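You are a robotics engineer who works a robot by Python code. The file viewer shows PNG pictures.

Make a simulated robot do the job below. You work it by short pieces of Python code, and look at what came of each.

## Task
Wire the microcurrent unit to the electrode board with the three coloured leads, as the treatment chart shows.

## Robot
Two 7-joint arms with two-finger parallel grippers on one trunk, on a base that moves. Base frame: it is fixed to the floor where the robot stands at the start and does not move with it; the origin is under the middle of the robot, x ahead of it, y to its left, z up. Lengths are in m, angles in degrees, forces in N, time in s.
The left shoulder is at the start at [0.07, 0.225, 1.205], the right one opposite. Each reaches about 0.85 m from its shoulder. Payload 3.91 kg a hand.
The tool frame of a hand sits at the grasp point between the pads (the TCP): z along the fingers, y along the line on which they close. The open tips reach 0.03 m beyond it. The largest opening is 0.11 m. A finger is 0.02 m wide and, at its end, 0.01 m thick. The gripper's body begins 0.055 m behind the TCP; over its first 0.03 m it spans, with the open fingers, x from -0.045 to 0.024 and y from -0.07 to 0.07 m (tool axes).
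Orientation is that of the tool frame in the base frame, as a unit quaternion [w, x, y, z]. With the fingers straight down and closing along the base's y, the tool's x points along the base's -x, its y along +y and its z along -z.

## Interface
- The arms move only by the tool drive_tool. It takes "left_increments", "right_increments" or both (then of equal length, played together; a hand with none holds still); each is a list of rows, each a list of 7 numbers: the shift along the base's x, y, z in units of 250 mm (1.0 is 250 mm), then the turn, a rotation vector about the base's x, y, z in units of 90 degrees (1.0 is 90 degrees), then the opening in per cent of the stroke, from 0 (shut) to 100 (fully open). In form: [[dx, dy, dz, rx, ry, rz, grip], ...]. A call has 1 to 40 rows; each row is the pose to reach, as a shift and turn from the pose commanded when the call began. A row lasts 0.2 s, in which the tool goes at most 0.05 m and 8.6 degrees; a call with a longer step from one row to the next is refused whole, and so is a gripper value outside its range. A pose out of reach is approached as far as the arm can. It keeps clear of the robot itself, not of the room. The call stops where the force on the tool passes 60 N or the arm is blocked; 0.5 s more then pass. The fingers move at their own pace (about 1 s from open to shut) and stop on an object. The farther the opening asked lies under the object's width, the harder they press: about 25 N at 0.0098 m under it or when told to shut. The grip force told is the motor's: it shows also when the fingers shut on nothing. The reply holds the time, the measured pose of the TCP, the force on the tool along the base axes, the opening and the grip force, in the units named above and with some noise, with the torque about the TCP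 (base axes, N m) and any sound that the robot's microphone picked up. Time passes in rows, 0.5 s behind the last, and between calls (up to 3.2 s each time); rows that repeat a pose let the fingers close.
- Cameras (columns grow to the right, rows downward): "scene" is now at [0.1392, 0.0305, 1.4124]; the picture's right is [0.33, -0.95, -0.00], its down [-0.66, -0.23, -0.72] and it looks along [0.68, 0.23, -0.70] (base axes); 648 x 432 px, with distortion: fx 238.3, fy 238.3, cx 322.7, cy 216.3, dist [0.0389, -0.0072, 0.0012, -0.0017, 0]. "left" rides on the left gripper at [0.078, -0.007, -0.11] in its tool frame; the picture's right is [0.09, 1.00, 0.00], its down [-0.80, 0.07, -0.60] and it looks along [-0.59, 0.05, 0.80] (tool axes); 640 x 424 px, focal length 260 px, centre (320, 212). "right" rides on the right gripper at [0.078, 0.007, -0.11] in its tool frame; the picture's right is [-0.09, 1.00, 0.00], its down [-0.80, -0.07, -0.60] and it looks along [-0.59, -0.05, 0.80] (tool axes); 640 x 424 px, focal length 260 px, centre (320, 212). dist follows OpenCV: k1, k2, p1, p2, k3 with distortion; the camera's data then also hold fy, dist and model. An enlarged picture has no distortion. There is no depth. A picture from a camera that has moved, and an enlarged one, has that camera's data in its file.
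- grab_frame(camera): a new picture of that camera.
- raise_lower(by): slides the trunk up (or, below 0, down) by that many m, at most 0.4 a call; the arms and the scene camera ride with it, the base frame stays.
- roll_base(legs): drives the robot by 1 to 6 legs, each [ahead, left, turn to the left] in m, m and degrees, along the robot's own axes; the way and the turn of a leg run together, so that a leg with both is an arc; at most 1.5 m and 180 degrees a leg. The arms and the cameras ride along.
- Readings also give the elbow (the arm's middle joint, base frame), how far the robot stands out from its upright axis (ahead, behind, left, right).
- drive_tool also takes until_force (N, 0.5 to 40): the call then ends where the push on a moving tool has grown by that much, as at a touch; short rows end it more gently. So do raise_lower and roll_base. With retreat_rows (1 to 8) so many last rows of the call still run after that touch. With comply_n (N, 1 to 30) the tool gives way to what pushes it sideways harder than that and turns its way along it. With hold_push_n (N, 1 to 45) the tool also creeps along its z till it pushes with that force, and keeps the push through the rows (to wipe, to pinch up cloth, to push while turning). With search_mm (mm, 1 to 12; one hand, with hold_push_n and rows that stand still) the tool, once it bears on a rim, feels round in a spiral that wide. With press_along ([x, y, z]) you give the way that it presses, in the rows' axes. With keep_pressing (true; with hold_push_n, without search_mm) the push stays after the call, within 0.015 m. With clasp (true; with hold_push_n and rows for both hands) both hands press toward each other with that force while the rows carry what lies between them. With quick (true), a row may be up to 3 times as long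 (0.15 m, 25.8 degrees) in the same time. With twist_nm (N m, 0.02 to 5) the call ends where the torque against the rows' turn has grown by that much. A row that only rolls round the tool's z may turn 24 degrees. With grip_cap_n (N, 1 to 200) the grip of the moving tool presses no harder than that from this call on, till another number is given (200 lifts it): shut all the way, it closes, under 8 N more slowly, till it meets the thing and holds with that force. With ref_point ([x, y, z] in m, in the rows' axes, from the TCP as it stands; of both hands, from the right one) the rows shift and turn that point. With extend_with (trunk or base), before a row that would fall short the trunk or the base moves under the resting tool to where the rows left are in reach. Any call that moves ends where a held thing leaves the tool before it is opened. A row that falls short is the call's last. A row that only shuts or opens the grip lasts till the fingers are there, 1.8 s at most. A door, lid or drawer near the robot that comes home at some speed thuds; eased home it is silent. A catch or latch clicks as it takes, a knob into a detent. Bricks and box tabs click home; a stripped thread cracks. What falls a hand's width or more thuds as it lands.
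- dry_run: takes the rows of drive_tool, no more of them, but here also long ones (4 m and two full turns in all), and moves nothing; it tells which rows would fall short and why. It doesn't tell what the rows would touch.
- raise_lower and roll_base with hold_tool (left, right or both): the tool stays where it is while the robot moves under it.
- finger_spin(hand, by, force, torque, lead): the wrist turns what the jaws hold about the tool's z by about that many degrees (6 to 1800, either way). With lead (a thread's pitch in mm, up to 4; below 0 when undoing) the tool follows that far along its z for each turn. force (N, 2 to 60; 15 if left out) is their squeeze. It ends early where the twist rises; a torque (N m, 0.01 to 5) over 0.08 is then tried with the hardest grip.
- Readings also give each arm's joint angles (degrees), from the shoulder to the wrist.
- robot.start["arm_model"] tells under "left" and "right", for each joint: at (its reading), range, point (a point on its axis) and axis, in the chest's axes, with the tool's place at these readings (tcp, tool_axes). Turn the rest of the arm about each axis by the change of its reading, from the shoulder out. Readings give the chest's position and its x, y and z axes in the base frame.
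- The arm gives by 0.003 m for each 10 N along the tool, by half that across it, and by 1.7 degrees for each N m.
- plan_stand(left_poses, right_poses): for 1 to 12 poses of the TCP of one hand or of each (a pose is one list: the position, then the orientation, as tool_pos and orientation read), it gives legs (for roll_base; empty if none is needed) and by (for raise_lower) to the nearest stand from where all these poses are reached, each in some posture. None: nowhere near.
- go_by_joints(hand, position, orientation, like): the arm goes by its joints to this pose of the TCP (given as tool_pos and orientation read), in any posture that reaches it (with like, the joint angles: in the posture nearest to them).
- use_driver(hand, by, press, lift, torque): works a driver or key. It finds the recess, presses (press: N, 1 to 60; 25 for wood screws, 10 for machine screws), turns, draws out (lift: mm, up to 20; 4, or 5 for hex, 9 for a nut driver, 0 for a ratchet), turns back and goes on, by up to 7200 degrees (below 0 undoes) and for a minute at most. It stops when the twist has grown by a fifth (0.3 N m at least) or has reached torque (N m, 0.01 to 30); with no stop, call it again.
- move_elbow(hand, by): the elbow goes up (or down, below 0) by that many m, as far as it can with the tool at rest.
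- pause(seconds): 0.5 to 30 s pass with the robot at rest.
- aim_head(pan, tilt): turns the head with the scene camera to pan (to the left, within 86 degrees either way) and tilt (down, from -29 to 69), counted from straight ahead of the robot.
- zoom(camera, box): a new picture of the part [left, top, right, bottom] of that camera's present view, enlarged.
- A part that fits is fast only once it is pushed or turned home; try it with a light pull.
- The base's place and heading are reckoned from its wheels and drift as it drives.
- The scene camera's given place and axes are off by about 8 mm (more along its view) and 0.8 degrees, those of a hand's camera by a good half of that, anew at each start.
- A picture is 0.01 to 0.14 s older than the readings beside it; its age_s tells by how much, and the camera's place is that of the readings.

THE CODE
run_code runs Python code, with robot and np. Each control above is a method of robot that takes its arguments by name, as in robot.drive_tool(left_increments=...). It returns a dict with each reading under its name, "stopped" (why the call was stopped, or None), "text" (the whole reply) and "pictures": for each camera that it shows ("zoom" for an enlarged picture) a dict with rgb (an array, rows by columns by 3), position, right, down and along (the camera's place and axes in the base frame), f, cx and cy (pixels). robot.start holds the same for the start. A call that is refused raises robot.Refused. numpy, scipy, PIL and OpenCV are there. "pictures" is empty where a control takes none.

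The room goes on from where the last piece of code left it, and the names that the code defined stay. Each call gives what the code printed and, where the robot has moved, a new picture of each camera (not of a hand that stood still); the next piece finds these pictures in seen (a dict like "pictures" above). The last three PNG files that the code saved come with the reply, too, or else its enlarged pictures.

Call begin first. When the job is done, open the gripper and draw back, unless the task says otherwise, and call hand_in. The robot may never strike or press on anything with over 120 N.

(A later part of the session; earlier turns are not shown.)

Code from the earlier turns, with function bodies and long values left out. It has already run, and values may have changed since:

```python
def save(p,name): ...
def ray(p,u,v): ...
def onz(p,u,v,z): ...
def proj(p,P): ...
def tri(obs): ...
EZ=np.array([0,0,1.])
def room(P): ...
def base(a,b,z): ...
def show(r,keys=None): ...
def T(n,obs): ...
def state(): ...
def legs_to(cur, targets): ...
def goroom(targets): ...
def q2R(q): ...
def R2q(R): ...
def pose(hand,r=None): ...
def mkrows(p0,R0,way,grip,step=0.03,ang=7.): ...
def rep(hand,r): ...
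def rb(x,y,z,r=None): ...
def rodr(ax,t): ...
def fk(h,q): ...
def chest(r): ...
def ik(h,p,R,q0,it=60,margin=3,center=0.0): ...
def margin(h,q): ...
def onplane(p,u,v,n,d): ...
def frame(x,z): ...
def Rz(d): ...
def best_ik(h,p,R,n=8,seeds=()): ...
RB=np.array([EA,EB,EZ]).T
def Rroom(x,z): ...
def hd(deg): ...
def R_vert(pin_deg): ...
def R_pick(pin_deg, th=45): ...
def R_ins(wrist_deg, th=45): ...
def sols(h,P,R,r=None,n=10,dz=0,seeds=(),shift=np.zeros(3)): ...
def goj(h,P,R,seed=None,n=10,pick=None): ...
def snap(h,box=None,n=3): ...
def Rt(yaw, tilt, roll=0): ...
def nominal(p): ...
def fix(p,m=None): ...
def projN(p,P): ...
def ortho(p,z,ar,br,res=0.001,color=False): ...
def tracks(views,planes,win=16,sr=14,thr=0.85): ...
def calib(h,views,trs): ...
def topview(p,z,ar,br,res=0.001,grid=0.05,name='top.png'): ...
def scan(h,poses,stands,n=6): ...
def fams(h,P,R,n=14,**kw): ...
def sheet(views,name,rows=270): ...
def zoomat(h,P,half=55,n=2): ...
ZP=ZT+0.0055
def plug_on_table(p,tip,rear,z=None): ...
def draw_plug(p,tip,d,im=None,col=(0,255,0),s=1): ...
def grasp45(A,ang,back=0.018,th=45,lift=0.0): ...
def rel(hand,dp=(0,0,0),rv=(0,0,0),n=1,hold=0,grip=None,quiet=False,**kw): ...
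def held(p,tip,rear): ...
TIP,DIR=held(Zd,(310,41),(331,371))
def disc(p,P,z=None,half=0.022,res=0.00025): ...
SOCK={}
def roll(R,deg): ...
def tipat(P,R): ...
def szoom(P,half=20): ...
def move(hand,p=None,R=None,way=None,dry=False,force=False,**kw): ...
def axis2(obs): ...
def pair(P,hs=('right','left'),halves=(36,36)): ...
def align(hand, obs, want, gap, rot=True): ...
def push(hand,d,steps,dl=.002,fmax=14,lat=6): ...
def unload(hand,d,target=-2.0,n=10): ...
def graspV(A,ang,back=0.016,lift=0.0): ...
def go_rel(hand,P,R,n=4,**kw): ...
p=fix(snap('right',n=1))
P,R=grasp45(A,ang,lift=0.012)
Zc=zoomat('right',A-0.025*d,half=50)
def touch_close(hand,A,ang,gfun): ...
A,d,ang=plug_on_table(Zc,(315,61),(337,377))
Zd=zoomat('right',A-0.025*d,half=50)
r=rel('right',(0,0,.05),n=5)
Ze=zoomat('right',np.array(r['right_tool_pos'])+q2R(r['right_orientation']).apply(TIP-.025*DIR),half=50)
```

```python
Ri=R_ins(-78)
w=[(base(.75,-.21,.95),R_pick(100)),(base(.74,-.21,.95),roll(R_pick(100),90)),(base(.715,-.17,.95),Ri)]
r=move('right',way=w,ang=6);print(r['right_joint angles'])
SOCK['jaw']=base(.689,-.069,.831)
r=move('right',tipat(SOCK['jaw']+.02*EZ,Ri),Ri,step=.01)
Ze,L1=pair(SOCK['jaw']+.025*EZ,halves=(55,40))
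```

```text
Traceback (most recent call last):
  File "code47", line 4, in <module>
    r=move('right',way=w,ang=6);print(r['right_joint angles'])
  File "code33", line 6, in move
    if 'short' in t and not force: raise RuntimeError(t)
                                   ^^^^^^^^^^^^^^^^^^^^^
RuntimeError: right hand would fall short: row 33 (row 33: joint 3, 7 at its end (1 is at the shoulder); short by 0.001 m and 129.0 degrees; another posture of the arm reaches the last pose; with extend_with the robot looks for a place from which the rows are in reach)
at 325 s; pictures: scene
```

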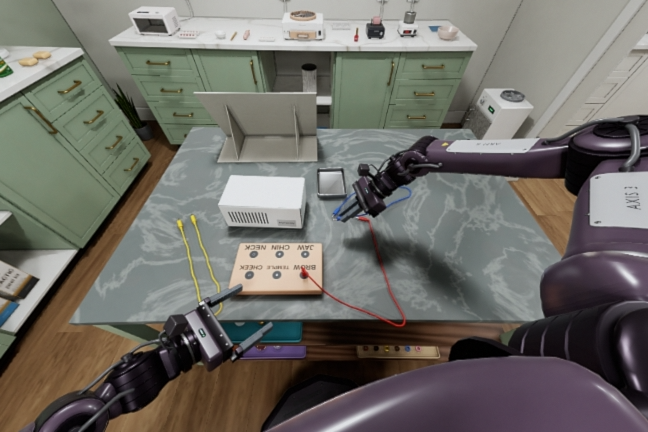

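```python
r=move('right',way=w[:2],ang=6);print(r['right_joint angles'])
r=move('right',way=w[2:],ang=6);print(r['right_joint angles'])
SOCK['jaw']=base(.689,-.069,.831)
r=move('right',tipat(SOCK['jaw']+.02*EZ,Ri),Ri,step=.01)
Ze,L1=pair(SOCK['jaw']+.025*EZ,halves=(55,40))
```

```text
right pos [0.7675, 0.0075, 0.9505] q [-0.371, 0.9, 0.21, -0.087] F [-0.4, 0.5, 0.6] w 0.0109 25.0 stopped: None
    ["right joints allow a turn about the tool's z of: [220.0, -130.0]"]
[90.3, 76.2, -108.2, 101.5, -42.4, 31.0, -45.1]
right pos [0.7343, 0.0373, 0.9491] q [-0.194, 0.794, -0.474, -0.326] F [-0.4, -0.4, 0.6] w 0.0109 24.9 stopped: None
    ["right joints allow a turn about the tool's z of: [120.0, -230.0]"]
[86.7, 73.8, -103.5, 106.0, -42.3, 26.8, 48.4]
right pos [0.6926, 0.1063, 0.9002] q [-0.196, 0.793, -0.473, -0.33] F [0.1, 0.0, -0.6] w 0.0109 24.5 stopped: None
    ["right joints allow a turn about the tool's z of: [120.0, -240.0]"]
at 340 s; pictures: scene, right, p0.png, p1.png
```

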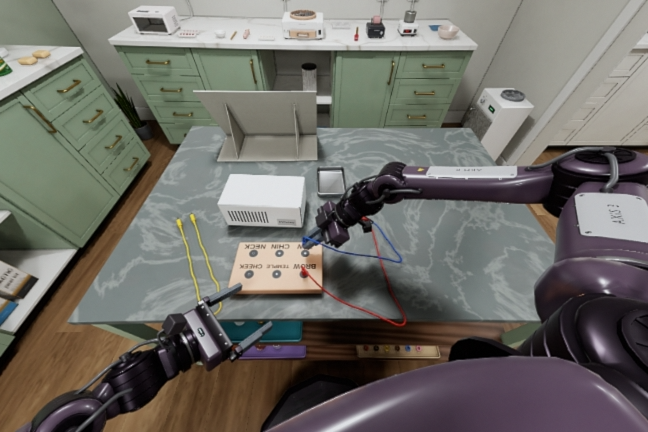

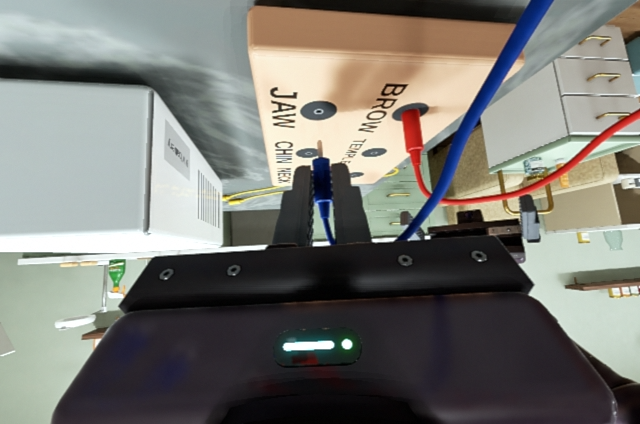

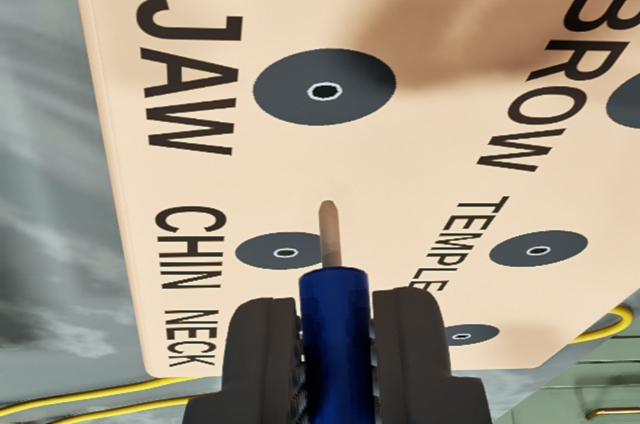

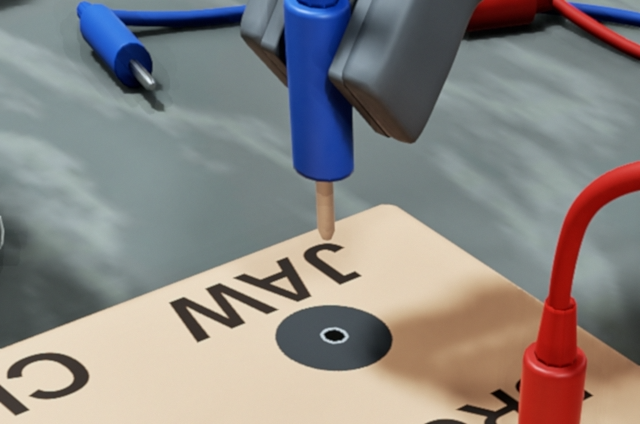

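```python
Tp,Sk,dp,rv=align('right',[(Ze,(327,200),(339,420),(324,91)),(L1,(326,240),(318,5),(334,335))],-EZ,.003)
print(dp,rv)
r=rel('right',dp,rv*.6,n=6,hold=1,ref_point=[float(x) for x in Tp-Ze['tp']])
Ze,L1=pair(Sk+.012*EZ,halves=(36,36))
```

```text
tip [ 0.6875 -0.0682  0.8526] [0.0005, 0.0005] sock [ 0.6868 -0.0686  0.8328] [0.0005, 0.0005] offset [-0.0007 -0.0004 -0.0198] axis [-0.016  0.023 -1.   ]
[-0.00057744 -0.00062926 -0.01677625] [-0.98827267 -1.25538985  0.        ]
right pos [0.69, 0.106, 0.8829] q [-0.197, 0.795, -0.473, -0.325] F [-0.4, -0.3, -0.4] w 0.0109 25.6 stopped: None
    ["right joints allow a turn about the tool's z of: [130.0, -240.0]"]
at 344 s; pictures: scene, right, p0.png, p1.png
```

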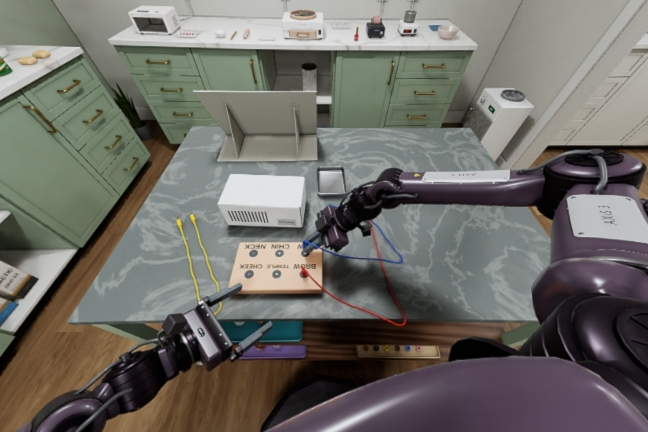

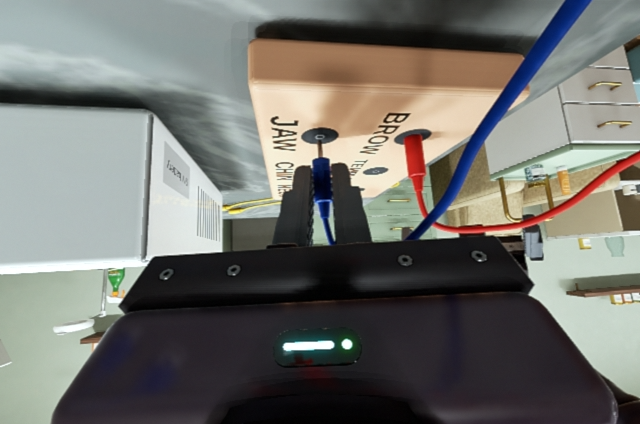

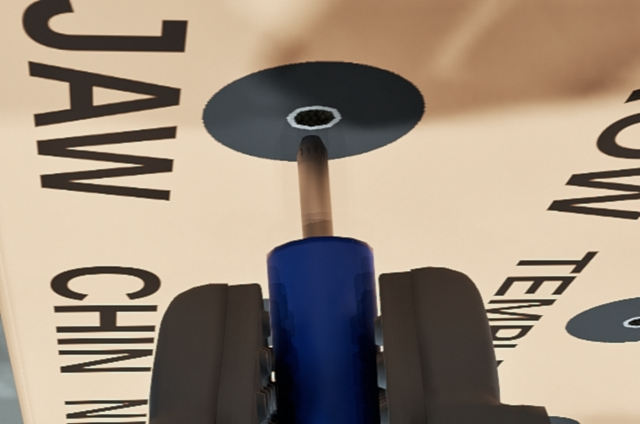

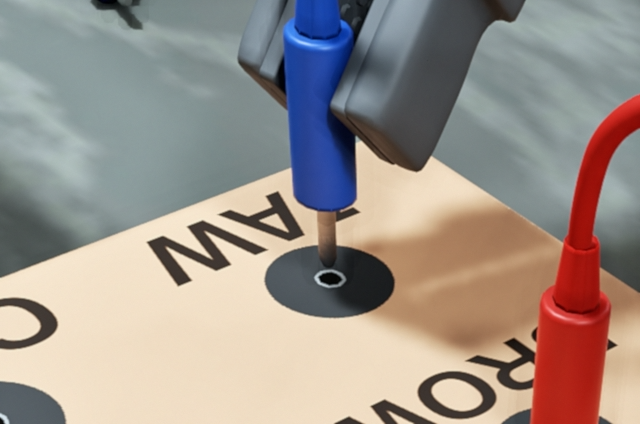

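```python
Tp,Sk,dp,rv=align('right',[(Ze,(312,135),(325,420),(314,118)),(L1,(328,268),(318,28),(330,278))],-EZ,.001)
r=rel('right',dp,n=2,hold=1)
r=push('right',-EZ,4,fmax=7)
if r['right_wrist_force'][2]<7: r=push('right',-EZ,9,fmax=15)
Ze,L1=pair(Sk+.012*EZ)
```

```text
tip [ 0.687  -0.0684  0.8349] [0.0007, 0.0007] sock [ 0.6867 -0.0685  0.833 ] [0.0007, 0.0007] offset [-0.0003 -0.0002 -0.0019] axis [-0.016  0.01  -1.   ]
right pos [0.6895, 0.104, 0.8815] q [-0.196, 0.795, -0.473, -0.324] F [0.5, -0.2, 0.4] w 0.0109 24.8 stopped: None
    ["right joints allow a turn about the tool's z of: [130.0, -240.0]"]
0 [ 0.6925 -0.0936  0.8801] F [ 0.   0.5 -0.5] w 0.0109  []
1 [ 0.6907 -0.0917  0.8776] F [0.6 1.  0.2] w 0.0109  []
2 [ 0.6917 -0.0918  0.8752] F [0.3 1.9 2.6] w 0.0109  []
3 [ 0.6928 -0.0918  0.875 ] F [0.4 1.6 5. ] w 0.0109  []
0 [ 0.6925 -0.0916  0.8725] F [-0.4  1.9  2.4] w 0.0109  []
1 [ 0.6929 -0.0927  0.8723] F [0.9 1.5 6.4] w 0.0109  []
2 [ 0.6921 -0.0926  0.8713] F [-1.4  0.7  8.6] w 0.0109  []
3 [ 0.6915 -0.0912  0.8705] F [-0.3 -0.3 10.9] w 0.0109  []
4 [ 0.6921 -0.0921  0.868 ] F [-1.4  0.4  9.6] w 0.0109  []
5 [ 0.6921 -0.0917  0.8655] F [ 0.  -0.9 10.1] w 0.0109  ['heard: snap']
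6 [ 0.6921 -0.0919  0.8654] F [-1.1 -0.3 12.5] w 0.0109  []
7 [ 0.6924 -0.0918  0.8652] F [-2.6 -2.6 16.4] w 0.0109  []
at 357 s; pictures: scene, right, p0.png, p1.png
```

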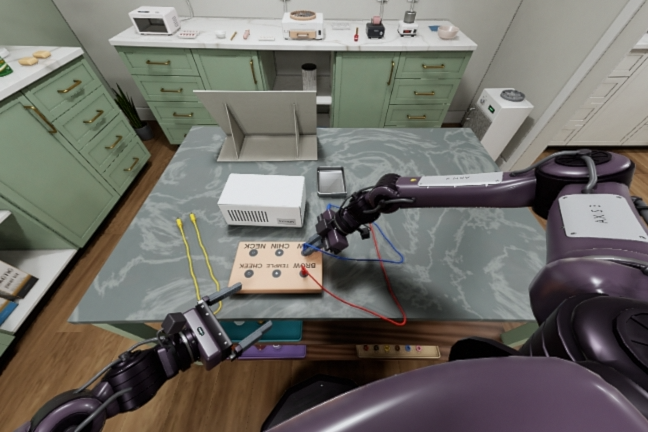

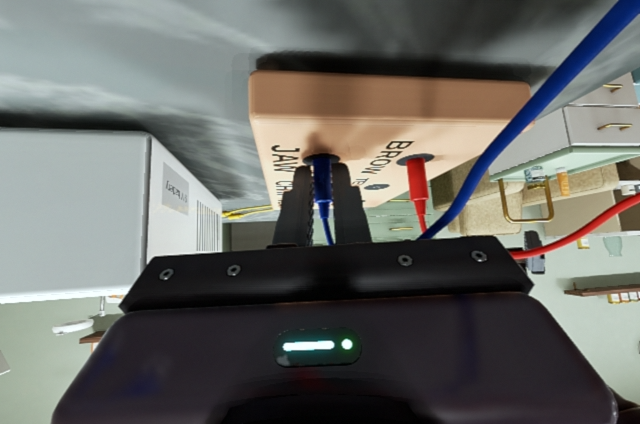

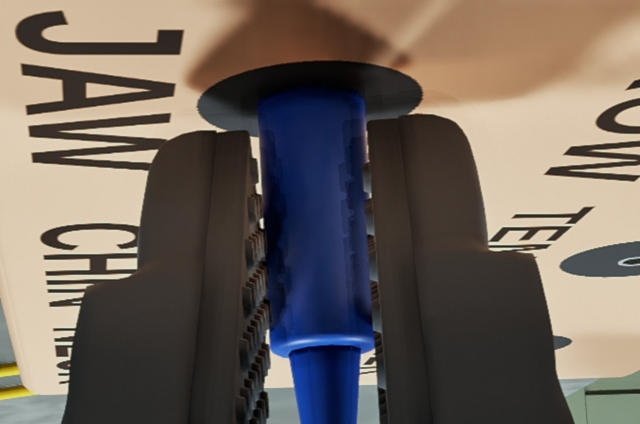

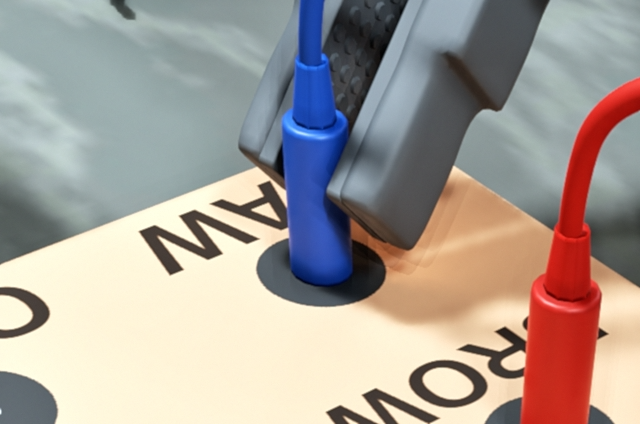

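```python
unload('right',-EZ,-2.0)
r=rel('right',(0,0,-.0008),hold=1)
r=rel('right',grip=26,hold=3)
R0=pose('right')[1];r=rel('right',-R0.apply([0,0,1])*.05,n=8)
r=rel('right',base(.03,-.02,.07),n=7)
L1=zoomat('left',Sk+base(-.03,0,.02),half=50,n=1);save(L1,'p1.png')
```

```text
[ 0.6923 -0.0916  0.8653] [-1.3 -1.8 11. ] []
[ 0.6922 -0.0916  0.8654] [-0.7  1.6  6.4] []
[ 0.6922 -0.0914  0.8656] [0.7 0.2 0.8] []
axial -1.5
right pos [0.69, 0.1065, 0.8656] q [-0.195, 0.796, -0.474, -0.323] F [-0.4, 0.6, 1.7] w 0.0109 25.1 stopped: None
    ["right joints allow a turn about the tool's z of: [130.0, -240.0]"]
right pos [0.6911, 0.1051, 0.865] q [-0.195, 0.796, -0.473, -0.323] F [-0.3, -0.7, -0.1] w 0.0289 0.0 stopped: None
    ["right joints allow a turn about the tool's z of: [130.0, -240.0]"]
right pos [0.7067, 0.0762, 0.9016] q [-0.195, 0.796, -0.473, -0.323] F [0.4, -0.7, 1.0] w 0.0289 0.1 stopped: None
    ["right joints allow a turn about the tool's z of: [130.0, -230.0]"]
right pos [0.7416, 0.0625, 0.971] q [-0.195, 0.796, -0.474, -0.323] F [0.2, 0.4, -0.5] w 0.0289 0.1 stopped: None
    ["right joints allow a turn about the tool's z of: [120.0, -230.0]"]
at 370 s; pictures: scene, right, p1.png
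```

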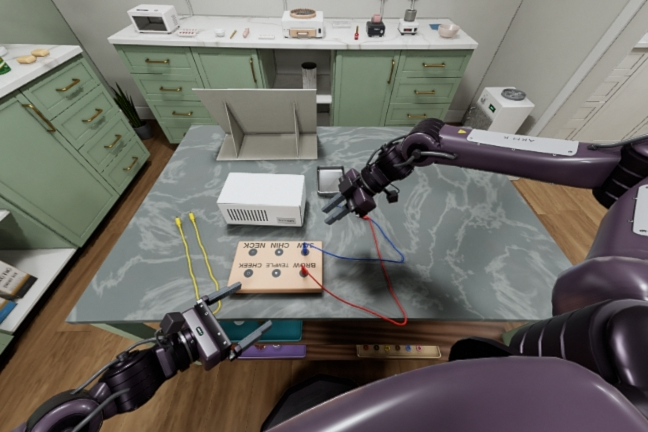

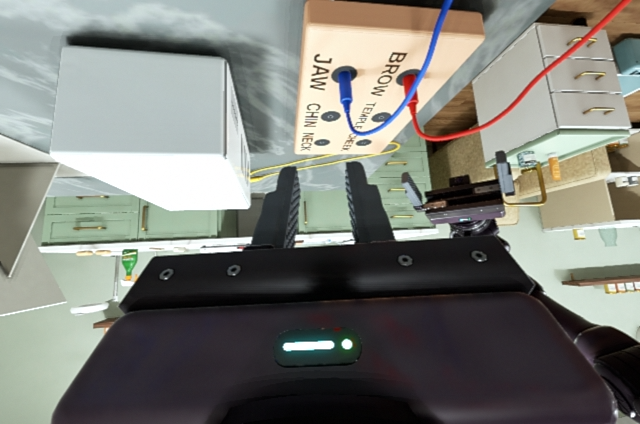

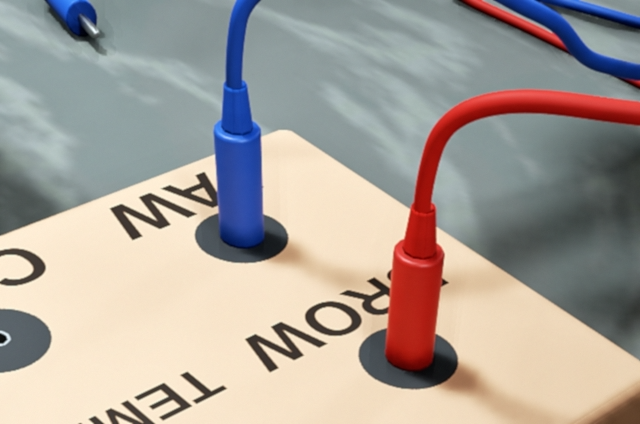

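```python
r=move('right',way=[(base(.70,-.22,1.04),None)],step=.02)
r=move('right',base(.62,-.30,1.05),roll(R_pick(100,55),90),ang=6)
r=move('right',base(.58,-.30,1.05),R_pick(70,60),ang=6);print(r['right_joint angles'])
r=move('left',base(.48,.16,1.03),R_pick(-35,60),step=.02);print(r['left_joint angles'])
def fams_at(h,stand,P,R,n=10):
    a_,b_,hh,zc=stand;Rc=RB@Rz(hh);c0=base(a_,b_,zc)
    o=best_ik(h,Rc.T@(P-c0),Rc.T@R.as_matrix(),n=n,seeds=[[60,60,-85,100,-40,15,0],[60,60,-85,100,-40,15,-120]]);sq=[];out=[]
    for m,q in o:
        if all(np.abs(q-s_).max()>45 for s_ in sq): sq.append(q);out.append((round(m),q.round().astype(int).tolist()))
    return out[:3]
st=(.20,.17,-22,1.255)
for n_,(h,P,R) in {'pick':('left',base(.79,.33,.83),R_pick(30)),'vert':('left',base(.70,.25,.94),Rt(40,0)),'ins75':('left',base(.63,.105,.88),R_ins(75)),'ins90':('left',base(.62,.105,.88),R_ins(90)),'obs':('right',base(.48,-.02,.91),R_pick(38,70))}.items():
    print(n_,fams_at(h,st,P,R))
```

```text
right pos [0.7336, -0.0152, 1.0422] q [-0.195, 0.796, -0.473, -0.323] F [-1.0, -0.1, 1.0] w 0.0289 0.0 stopped: None
    ["right joints allow a turn about the tool's z of: [120.0, -220.0]"]
right pos [0.678, -0.1139, 1.0505] q [-0.451, 0.864, 0.199, -0.103] F [0.7, 0.0, 0.4] w 0.0289 0.2 stopped: None
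    ["right joints allow a turn about the tool's z of: [220.0, -120.0]"]
Traceback (most recent call last):
  File "code52", line 4, in <module>
    r=move('right',base(.58,-.30,1.05),R_pick(70,60),ang=6);print(r['right_joint angles'])
  File "code33", line 6, in move
    if 'short' in t and not force: raise RuntimeError(t)
                                   ^^^^^^^^^^^^^^^^^^^^^
RuntimeError: right hand would fall short: row 13 (row 13: joint 2, 4 at its end (1 is at the shoulder); short by 0.003 m and 3.0 degrees; another posture of the arm reaches the last pose; with extend_with the robot looks for a place from which the rows are in reach)
at 378 s; pictures: scene, right
```

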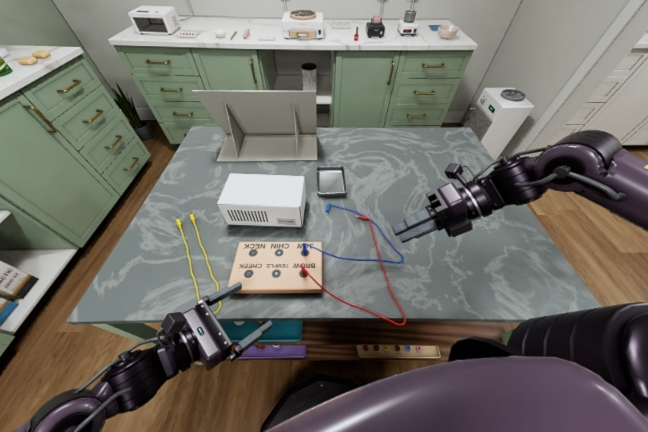

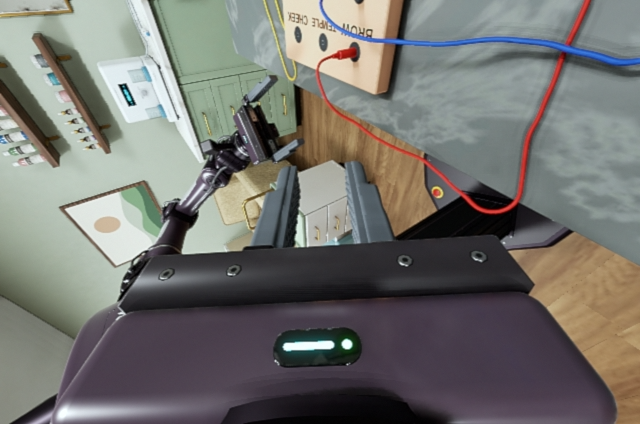

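```python
r=move('right',base(.64,-.22,1.05),R_pick(85,60),ang=6);print(r['right_joint angles'])
r=move('left',base(.52,.16,1.03),R_pick(-35,60),step=.02);print(r['left_joint angles'])
def fams_at(h,stand,P,R,n=10):
    a_,b_,hh,zc=stand;Rc=RB@Rz(hh);c0=base(a_,b_,zc)
    o=best_ik(h,Rc.T@(P-c0),Rc.T@R.as_matrix(),n=n,seeds=[[60,60,-85,100,-40,15,0],[60,60,-85,100,-40,15,-120]]);sq=[];out=[]
    for m,q in o:
        if all(np.abs(q-s_).max()>45 for s_ in sq): sq.append(q);out.append((round(m),q.round().astype(int).tolist()))
    return out[:3]
st=(.20,.17,-22,1.255)
for n_,(h,P,R) in {'pick':('left',base(.79,.33,.83),R_pick(30)),'vert':('left',base(.70,.25,.94),Rt(40,0)),'ins75':('left',base(.63,.105,.88),R_ins(75)),'ins90':('left',base(.62,.105,.88),R_ins(90)),'obs':('right',base(.48,-.02,.91),R_pick(38,70))}.items():
    print(n_,fams_at(h,st,P,R))
```

```text
right pos [0.6762, -0.0318, 1.0495] q [-0.386, 0.55, 0.67, 0.315] F [-0.7, 0.4, -0.4] w 0.0289 0.0 stopped: None
    ["right joints allow a turn about the tool's z of: [290.0, -50.0]"]
[96.2, 109.3, -105.4, 134.0, -34.6, 27.1, -118.6]
left pos [0.4538, 0.2987, 1.0299] q [0.081, 0.856, -0.14, 0.491] F [1.0, 0.3, -0.3] w 0.11 0.1 stopped: None
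    ["left joints allow a turn about the tool's z of: [60.0, -280.0]"]
[34.6, 94.6, -54.3, 136.2, -16.4, 7.7, -108.0]
pick [(39, [26, 56, -54, 100, -41, -76, -39]), (37, [6, 48, -40, 101, 23, -78, -105]), (8, [1, -15, 9, 98, 55, -38, 161])]
vert [(10, [101, 56, -114, 109, -74, 1, 24]), (9, [-54, 138, 31, 112, -50, 12, 33])]
ins75 [(37, [42, 58, -67, 107, -47, 6, 41])]
ins90 [(30, [10, 50, -31, 114, -53, -14, 42]), (28, [48, 64, -81, 116, -29, -5, 55])]
obs [(16, [38, 73, -100, 128, 17, 2, -140]), (16, [-23, 59, -28, 128, -11, 2, -152])]
at 386 s; pictures: scene, right, left
```

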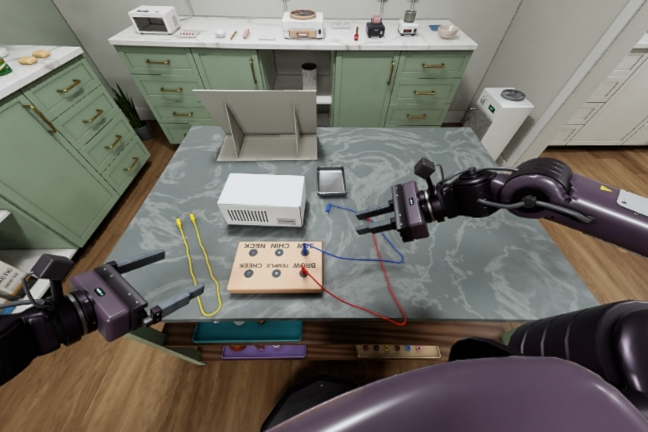

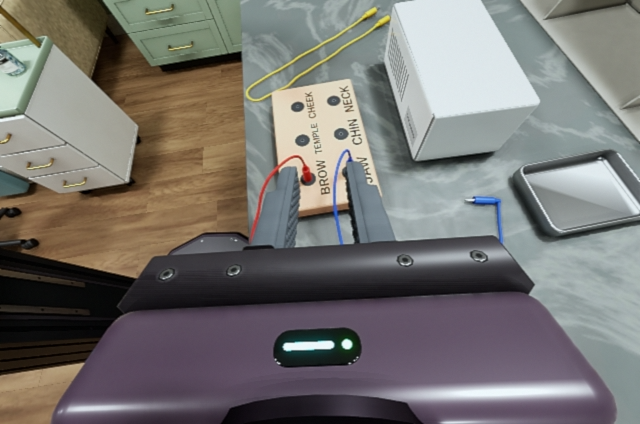

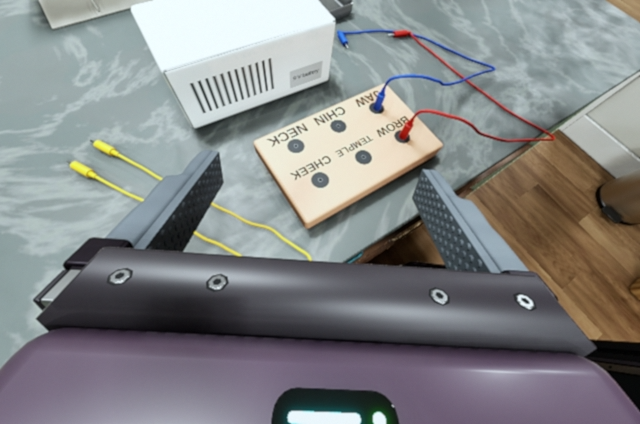

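```python
r=goroom([(0.19,0.17,-22)])
r=robot.aim_head(pan=22,tilt=50)
print(room(np.array(r['left_tool_pos'])),room(np.array(r['right_tool_pos'])))
r=move('left',way=[(base(.72,.28,1.0),R_pick(-10,50)),(base(.76,.30,.92),R_pick(28,45))],grip=33,step=.02,ang=6);print(r['left_joint angles'])
Za=zoomat('left',base(.82,.33,ZP),half=60);save(Za,'p0.png')
```

```text
[[  0.116   0.298   0.   ]
 [  0.      0.    -44.7  ]]
stopped None room [0.193 0.176 0.   ] -22.0
[0.63736185 0.16369335 1.029     ] [ 0.45468047 -0.18953185  1.0492    ]
left pos [0.6452, 0.5008, 0.9214] q [-0.147, 0.854, 0.35, 0.356] F [0.7, -0.7, 1.8] w 0.0366 0.1 stopped: None
    ["left joints allow a turn about the tool's z of: [210.0, -130.0]"]
[101.3, 43.7, -128.0, 113.1, -84.3, -43.1, 37.0]
at 399 s; pictures: scene, right, left, p0.png
```

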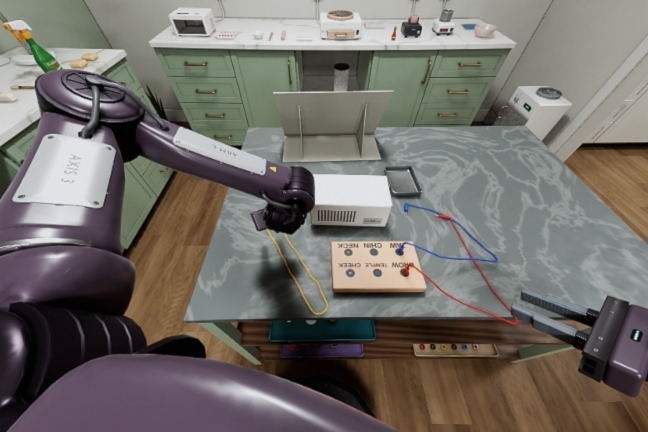

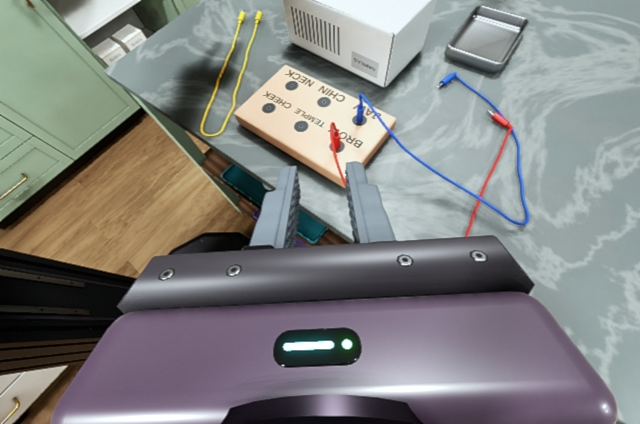

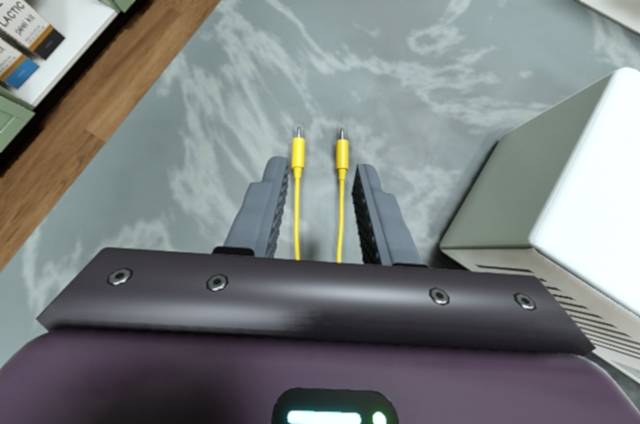

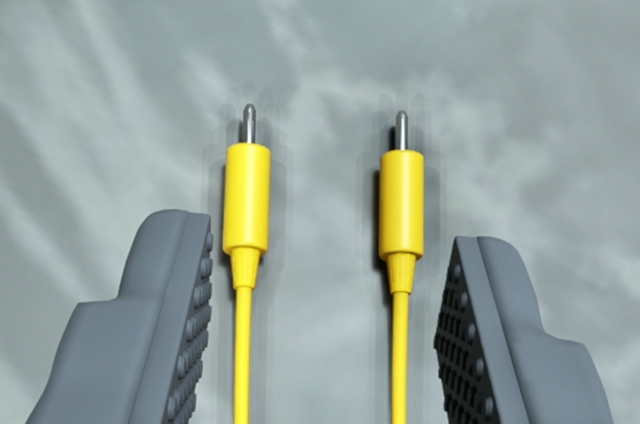

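```python
ZT=0.801;ZP=ZT+.0055
A,d,ang=plug_on_table(Za,(249,104),(244,287))
A2,_,_=plug_on_table(Za,(402,111),(401,291))
P,R=grasp45(A,ang,lift=0.014,back=.019);r=move('left',P,R,step=.012,ang=4,grip=30);print(r['left_joint angles'])
Zc=zoomat('left',A-0.025*d,half=50)
save(draw_plug(Zc,A,d),'zc.png')
```

```text
tip [0.8345 0.363  0.8065] len 0.0517 dir 31.4
tip [0.8565 0.3269 0.8065] len 0.0513 dir 31.2
left pos [0.6659, 0.5479, 0.8422] q [-0.153, 0.847, 0.369, 0.351] F [1.1, -0.1, 0.2] w 0.0333 0.1 stopped: None
    ["left joints allow a turn about the tool's z of: [200.0, -360.0]"]
[91.1, 47.8, -129.5, 100.3, -66.1, -49.1, 20.6]
at 404 s; pictures: scene, left, zc.png
```

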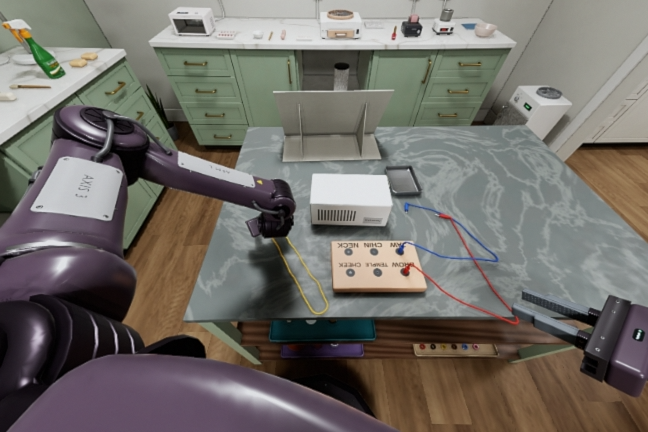

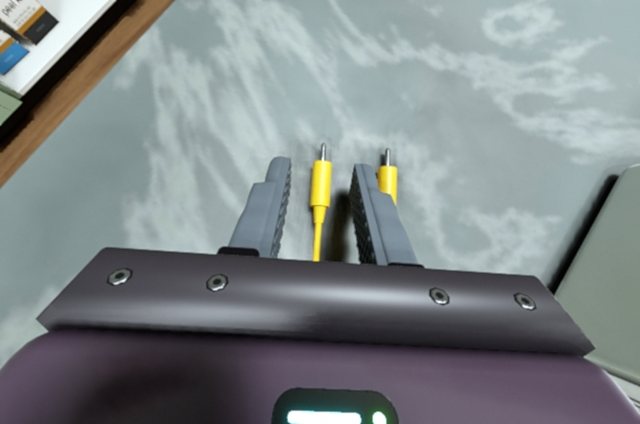

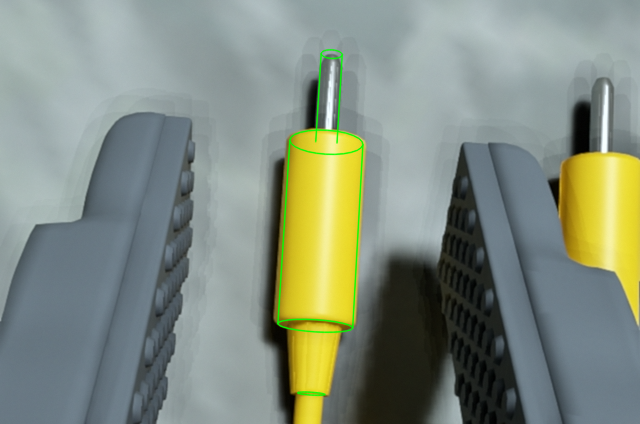

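```python
r=touch_close('left',A,ang,lambda A,ang,lift:grasp45(A,ang,back=.019,lift=lift))
Zd=zoomat('left',A-0.025*d,half=50);save(draw_plug(Zd,A,d),'p0.png')
TIP=Zd['tR'].inv().apply(A-Zd['tp']);DIR=Zd['tR'].inv().apply(d);print(TIP,DIR)
r=rel('left',(0,0,.03),n=6);r=rel('left',(0,0,.06),n=5)
Ze=zoomat('left',np.array(r['left_tool_pos'])+q2R(r['left_orientation']).apply(TIP-.025*DIR),half=50)
save(draw_plug(Ze,Ze['tp']+Ze['tR'].apply(TIP),Ze['tR'].apply(DIR)),'p1.png')
```

```text
left pos [0.6679, 0.548, 0.8344] q [-0.157, 0.844, 0.375, 0.349] F [0.2, -0.4, 0.1] w 0.0333 0.0 stopped: None
    ["left joints allow a turn about the tool's z of: [200.0, -360.0]"]
left pos [0.6677, 0.5478, 0.8283] q [-0.157, 0.844, 0.375, 0.349] F [-1.2, 0.4, 0.3] w 0.0333 0.0 stopped: stopped in row 12 (left hand): the force on the tool changed by as much as was asked; the commanded pose now lies on the row's line, as far along as the tool got
    ["left joints allow a turn about the tool's z of: [200.0, -360.0]", "stopped in row 12 (left hand): the force on the tool changed by as much as was asked; the commanded pose now lies on the row's line, as far along as the tool got"]
F [-0.1  0.   0.2]
left pos [0.6679, 0.5481, 0.8283] q [-0.158, 0.844, 0.376, 0.349] F [-0.4, -0.5, 1.3] w 0.0333 0.0 stopped: None
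    ["left joints allow a turn about the tool's z of: [200.0, -360.0]"]
left pos [0.6677, 0.5478, 0.8283] q [-0.157, 0.844, 0.376, 0.35] F [0.4, -0.7, 1.9] w 0.0135 0.4 stopped: None
    ["left joints allow a turn about the tool's z of: [200.0, -360.0]"]
left pos [0.6662, 0.5479, 0.8286] q [-0.157, 0.844, 0.376, 0.35] F [0.3, -0.5, 2.7] w 0.0103 25.6 stopped: None
    ["left joints allow a turn about the tool's z of: [200.0, -360.0]"]
[0.01804805 0.00133043 0.04941837] [0.70584417 0.00548152 0.70834593]
left pos [0.6683, 0.5483, 0.8588] q [-0.157, 0.844, 0.375, 0.35] F [-0.4, -0.2, -0.8] w 0.0103 24.8 stopped: None
    ["left joints allow a turn about the tool's z of: [200.0, -360.0]"]
left pos [0.6677, 0.5481, 0.9184] q [-0.157, 0.844, 0.376, 0.35] F [-0.8, 0.3, 0.3] w 0.0103 25.5 stopped: None
    ["left joints allow a turn about the tool's z of: [200.0, -150.0]"]
at 417 s; pictures: scene, left, p0.png, p1.png
```

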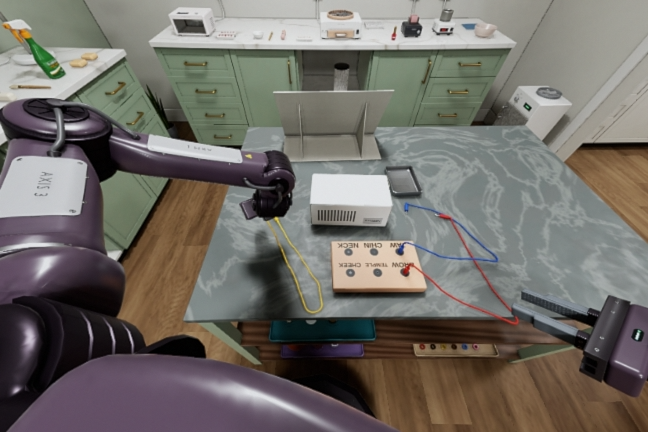

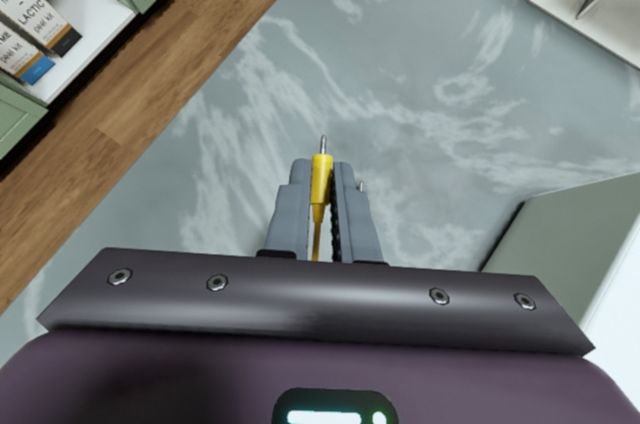

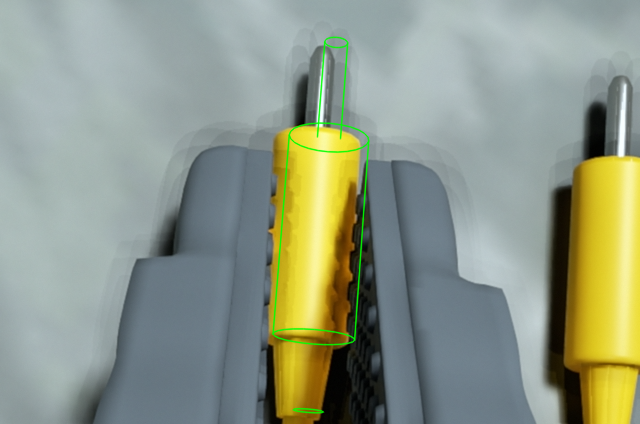

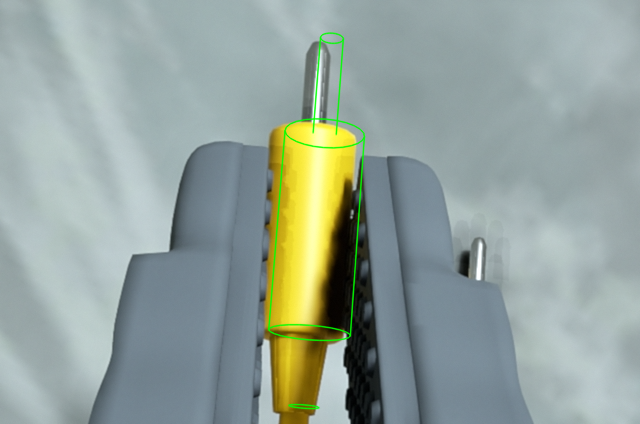

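```python
TIP,DIR=held(Zd,(322,46),(299,417));print(TIP,DIR)
Ri=R_ins(85)
r=move('left',way=[(base(.79,.33,.95),Rt(35,0)),(base(.72,.27,.96),R_ins(65))],ang=6,step=.02);print(r['left_joint angles'])
r=move('left',way=[(base(.64,.16,.95),Ri)],ang=5,step=.015);print(r['left_joint angles'])
p=fix(snap('left',n=1));save(p,'p0.png')
r=move('right',way=[(base(.46,-.08,1.0),R_pick(42,68))],grip=100,step=.02);print(r['right_joint angles'])
```

```text
tip [0.8329 0.3642 0.8065] len 0.0522 dir 32.3
[ 0.01749192 -0.00054973  0.04886602] [ 0.70579943 -0.00956282  0.70834717]
left pos [0.6164, 0.4627, 0.9619] q [0.249, 0.701, 0.602, -0.289] F [-0.2, 0.5, 0.2] w 0.0103 24.6 stopped: None
    ["left joints allow a turn about the tool's z of: [200.0, -150.0]"]
[91.8, 74.5, -104.8, 94.3, -60.5, 42.0, 23.3]
left pos [0.5697, 0.3319, 0.9498] q [0.296, 0.585, 0.715, -0.242] F [-0.2, -0.4, 0.3] w 0.0103 25.0 stopped: None
    ["left joints allow a turn about the tool's z of: [230.0, -110.0]"]
[80.3, 78.0, -99.8, 123.1, -35.7, 10.8, 60.5]
right pos [0.4634, 0.0526, 1.0012] q [-0.272, 0.725, 0.402, 0.489] F [1.2, 0.7, 0.6] w 0.1096 0.0 stopped: None
    ["right joints allow a turn about the tool's z of: [300.0, -40.0]"]
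[86.3, 99.2, -123.2, 141.2, -7.6, 12.9, -127.0]
at 429 s; pictures: scene, right, left, p0.png
```

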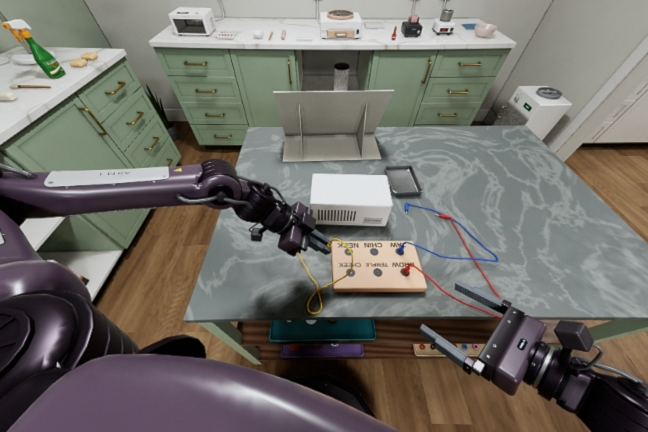

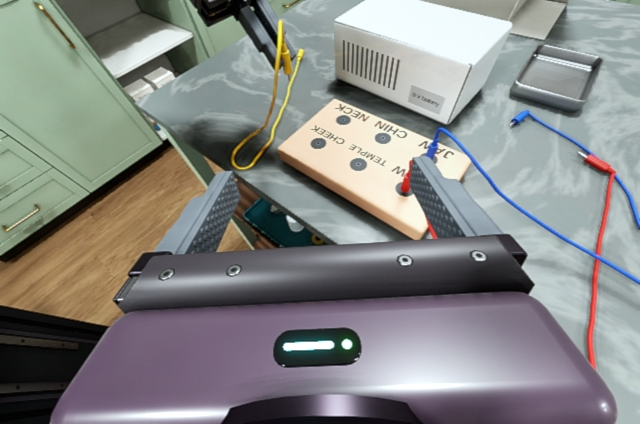

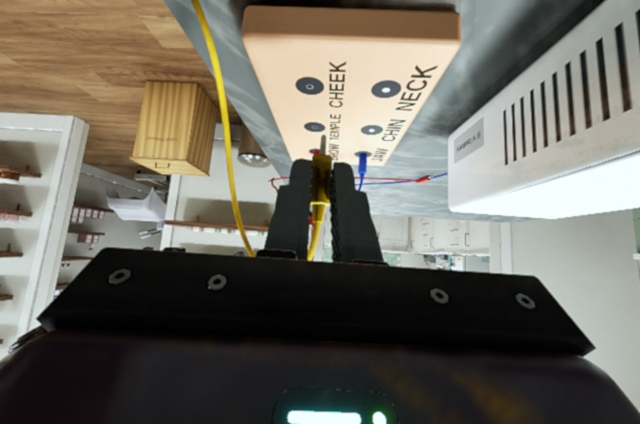

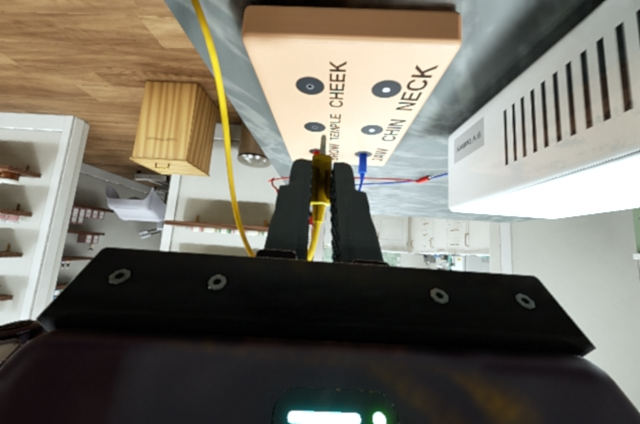

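```python
SOCK['cheek']=T('cheek',[(fix(snap('left',n=1)),310,86),(fix(snap('right',n=1)),318,143)])
r=move('right',base(.48,-.02,.925),R_pick(42,68),step=.015)
r=move('left',way=[(tipat(SOCK['cheek']+.05*EZ,Ri),Ri),(tipat(SOCK['cheek']+.02*EZ,Ri),Ri)],step=.01)
Ze,L1=pair(SOCK['cheek']+.025*EZ,hs=('left','right'),halves=(55,40))
```

```text
cheek [0.621 0.078 0.831] [0.0004, 0.0004]
right pos [0.467, 0.1164, 0.9243] q [-0.275, 0.723, 0.405, 0.488] F [-0.9, 0.1, 0.0] w 0.1096 0.1 stopped: None
    ["right joints allow a turn about the tool's z of: [300.0, -40.0]"]
left pos [0.5715, 0.2716, 0.8979] q [0.296, 0.585, 0.715, -0.242] F [-0.2, 0.4, 0.2] w 0.0103 24.6 stopped: None
    ["left joints allow a turn about the tool's z of: [240.0, -110.0]"]
at 439 s; pictures: scene, right, left, p0.png, p1.png
```

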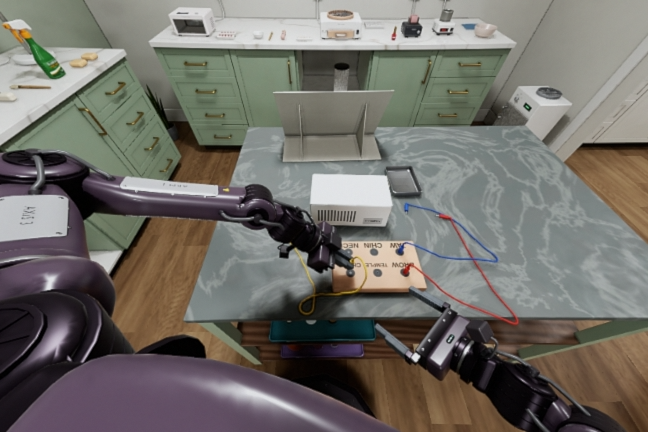

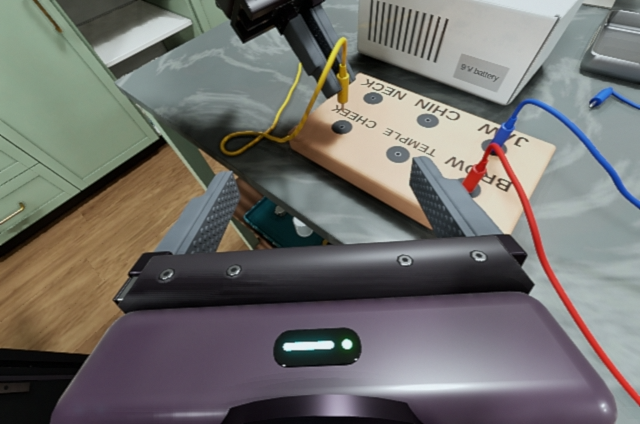

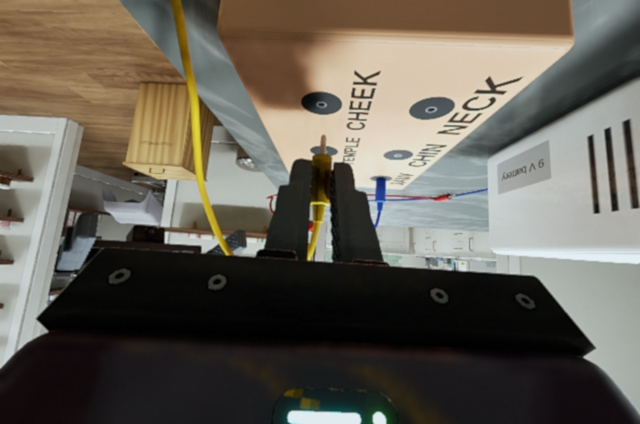

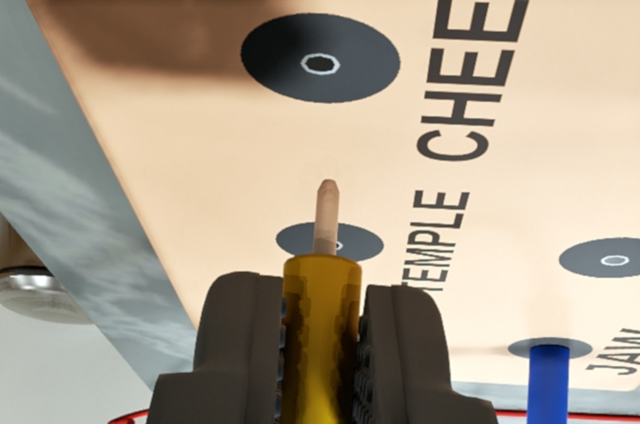

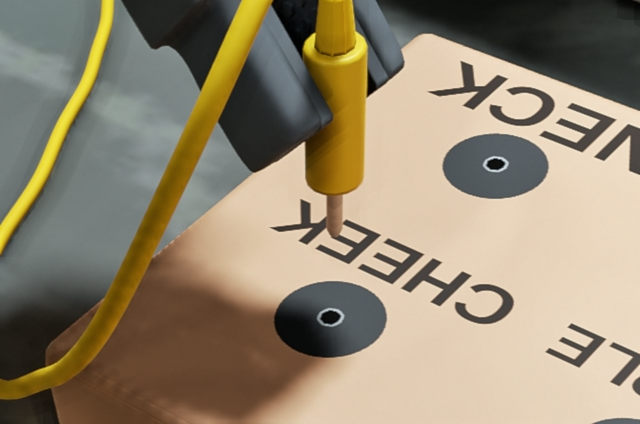

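```python
Tp,Sk,dp,rv=align('left',[(Ze,(329,180),(317,420),(320,64)),(L1,(334,238),(335,42),(330,317))],-EZ,.003)
print(dp,rv)
r=rel('left',dp,rv*.6,n=6,hold=1,ref_point=[float(x) for x in Tp-Ze['tp']])
Ze,L1=pair(Sk+.012*EZ,hs=('left','right'),halves=(36,36))
```

```text
tip [0.6222 0.0767 0.8502] [0.0002, 0.0002] sock [0.6198 0.0764 0.8309] [0.0006, 0.0006] offset [-0.0025 -0.0003 -0.0193] axis [-0.021 -0.005 -1.   ]
[-0.00226992 -0.00097179 -0.01628368] [ 0.59520404 -1.05575654  0.        ]
left pos [0.5676, 0.2699, 0.8827] q [0.299, 0.588, 0.713, -0.237] F [-0.3, 0.4, 0.0] w 0.0103 25.5 stopped: None
    ["left joints allow a turn about the tool's z of: [240.0, -110.0]"]
at 443 s; pictures: scene, left, p0.png, p1.png
```

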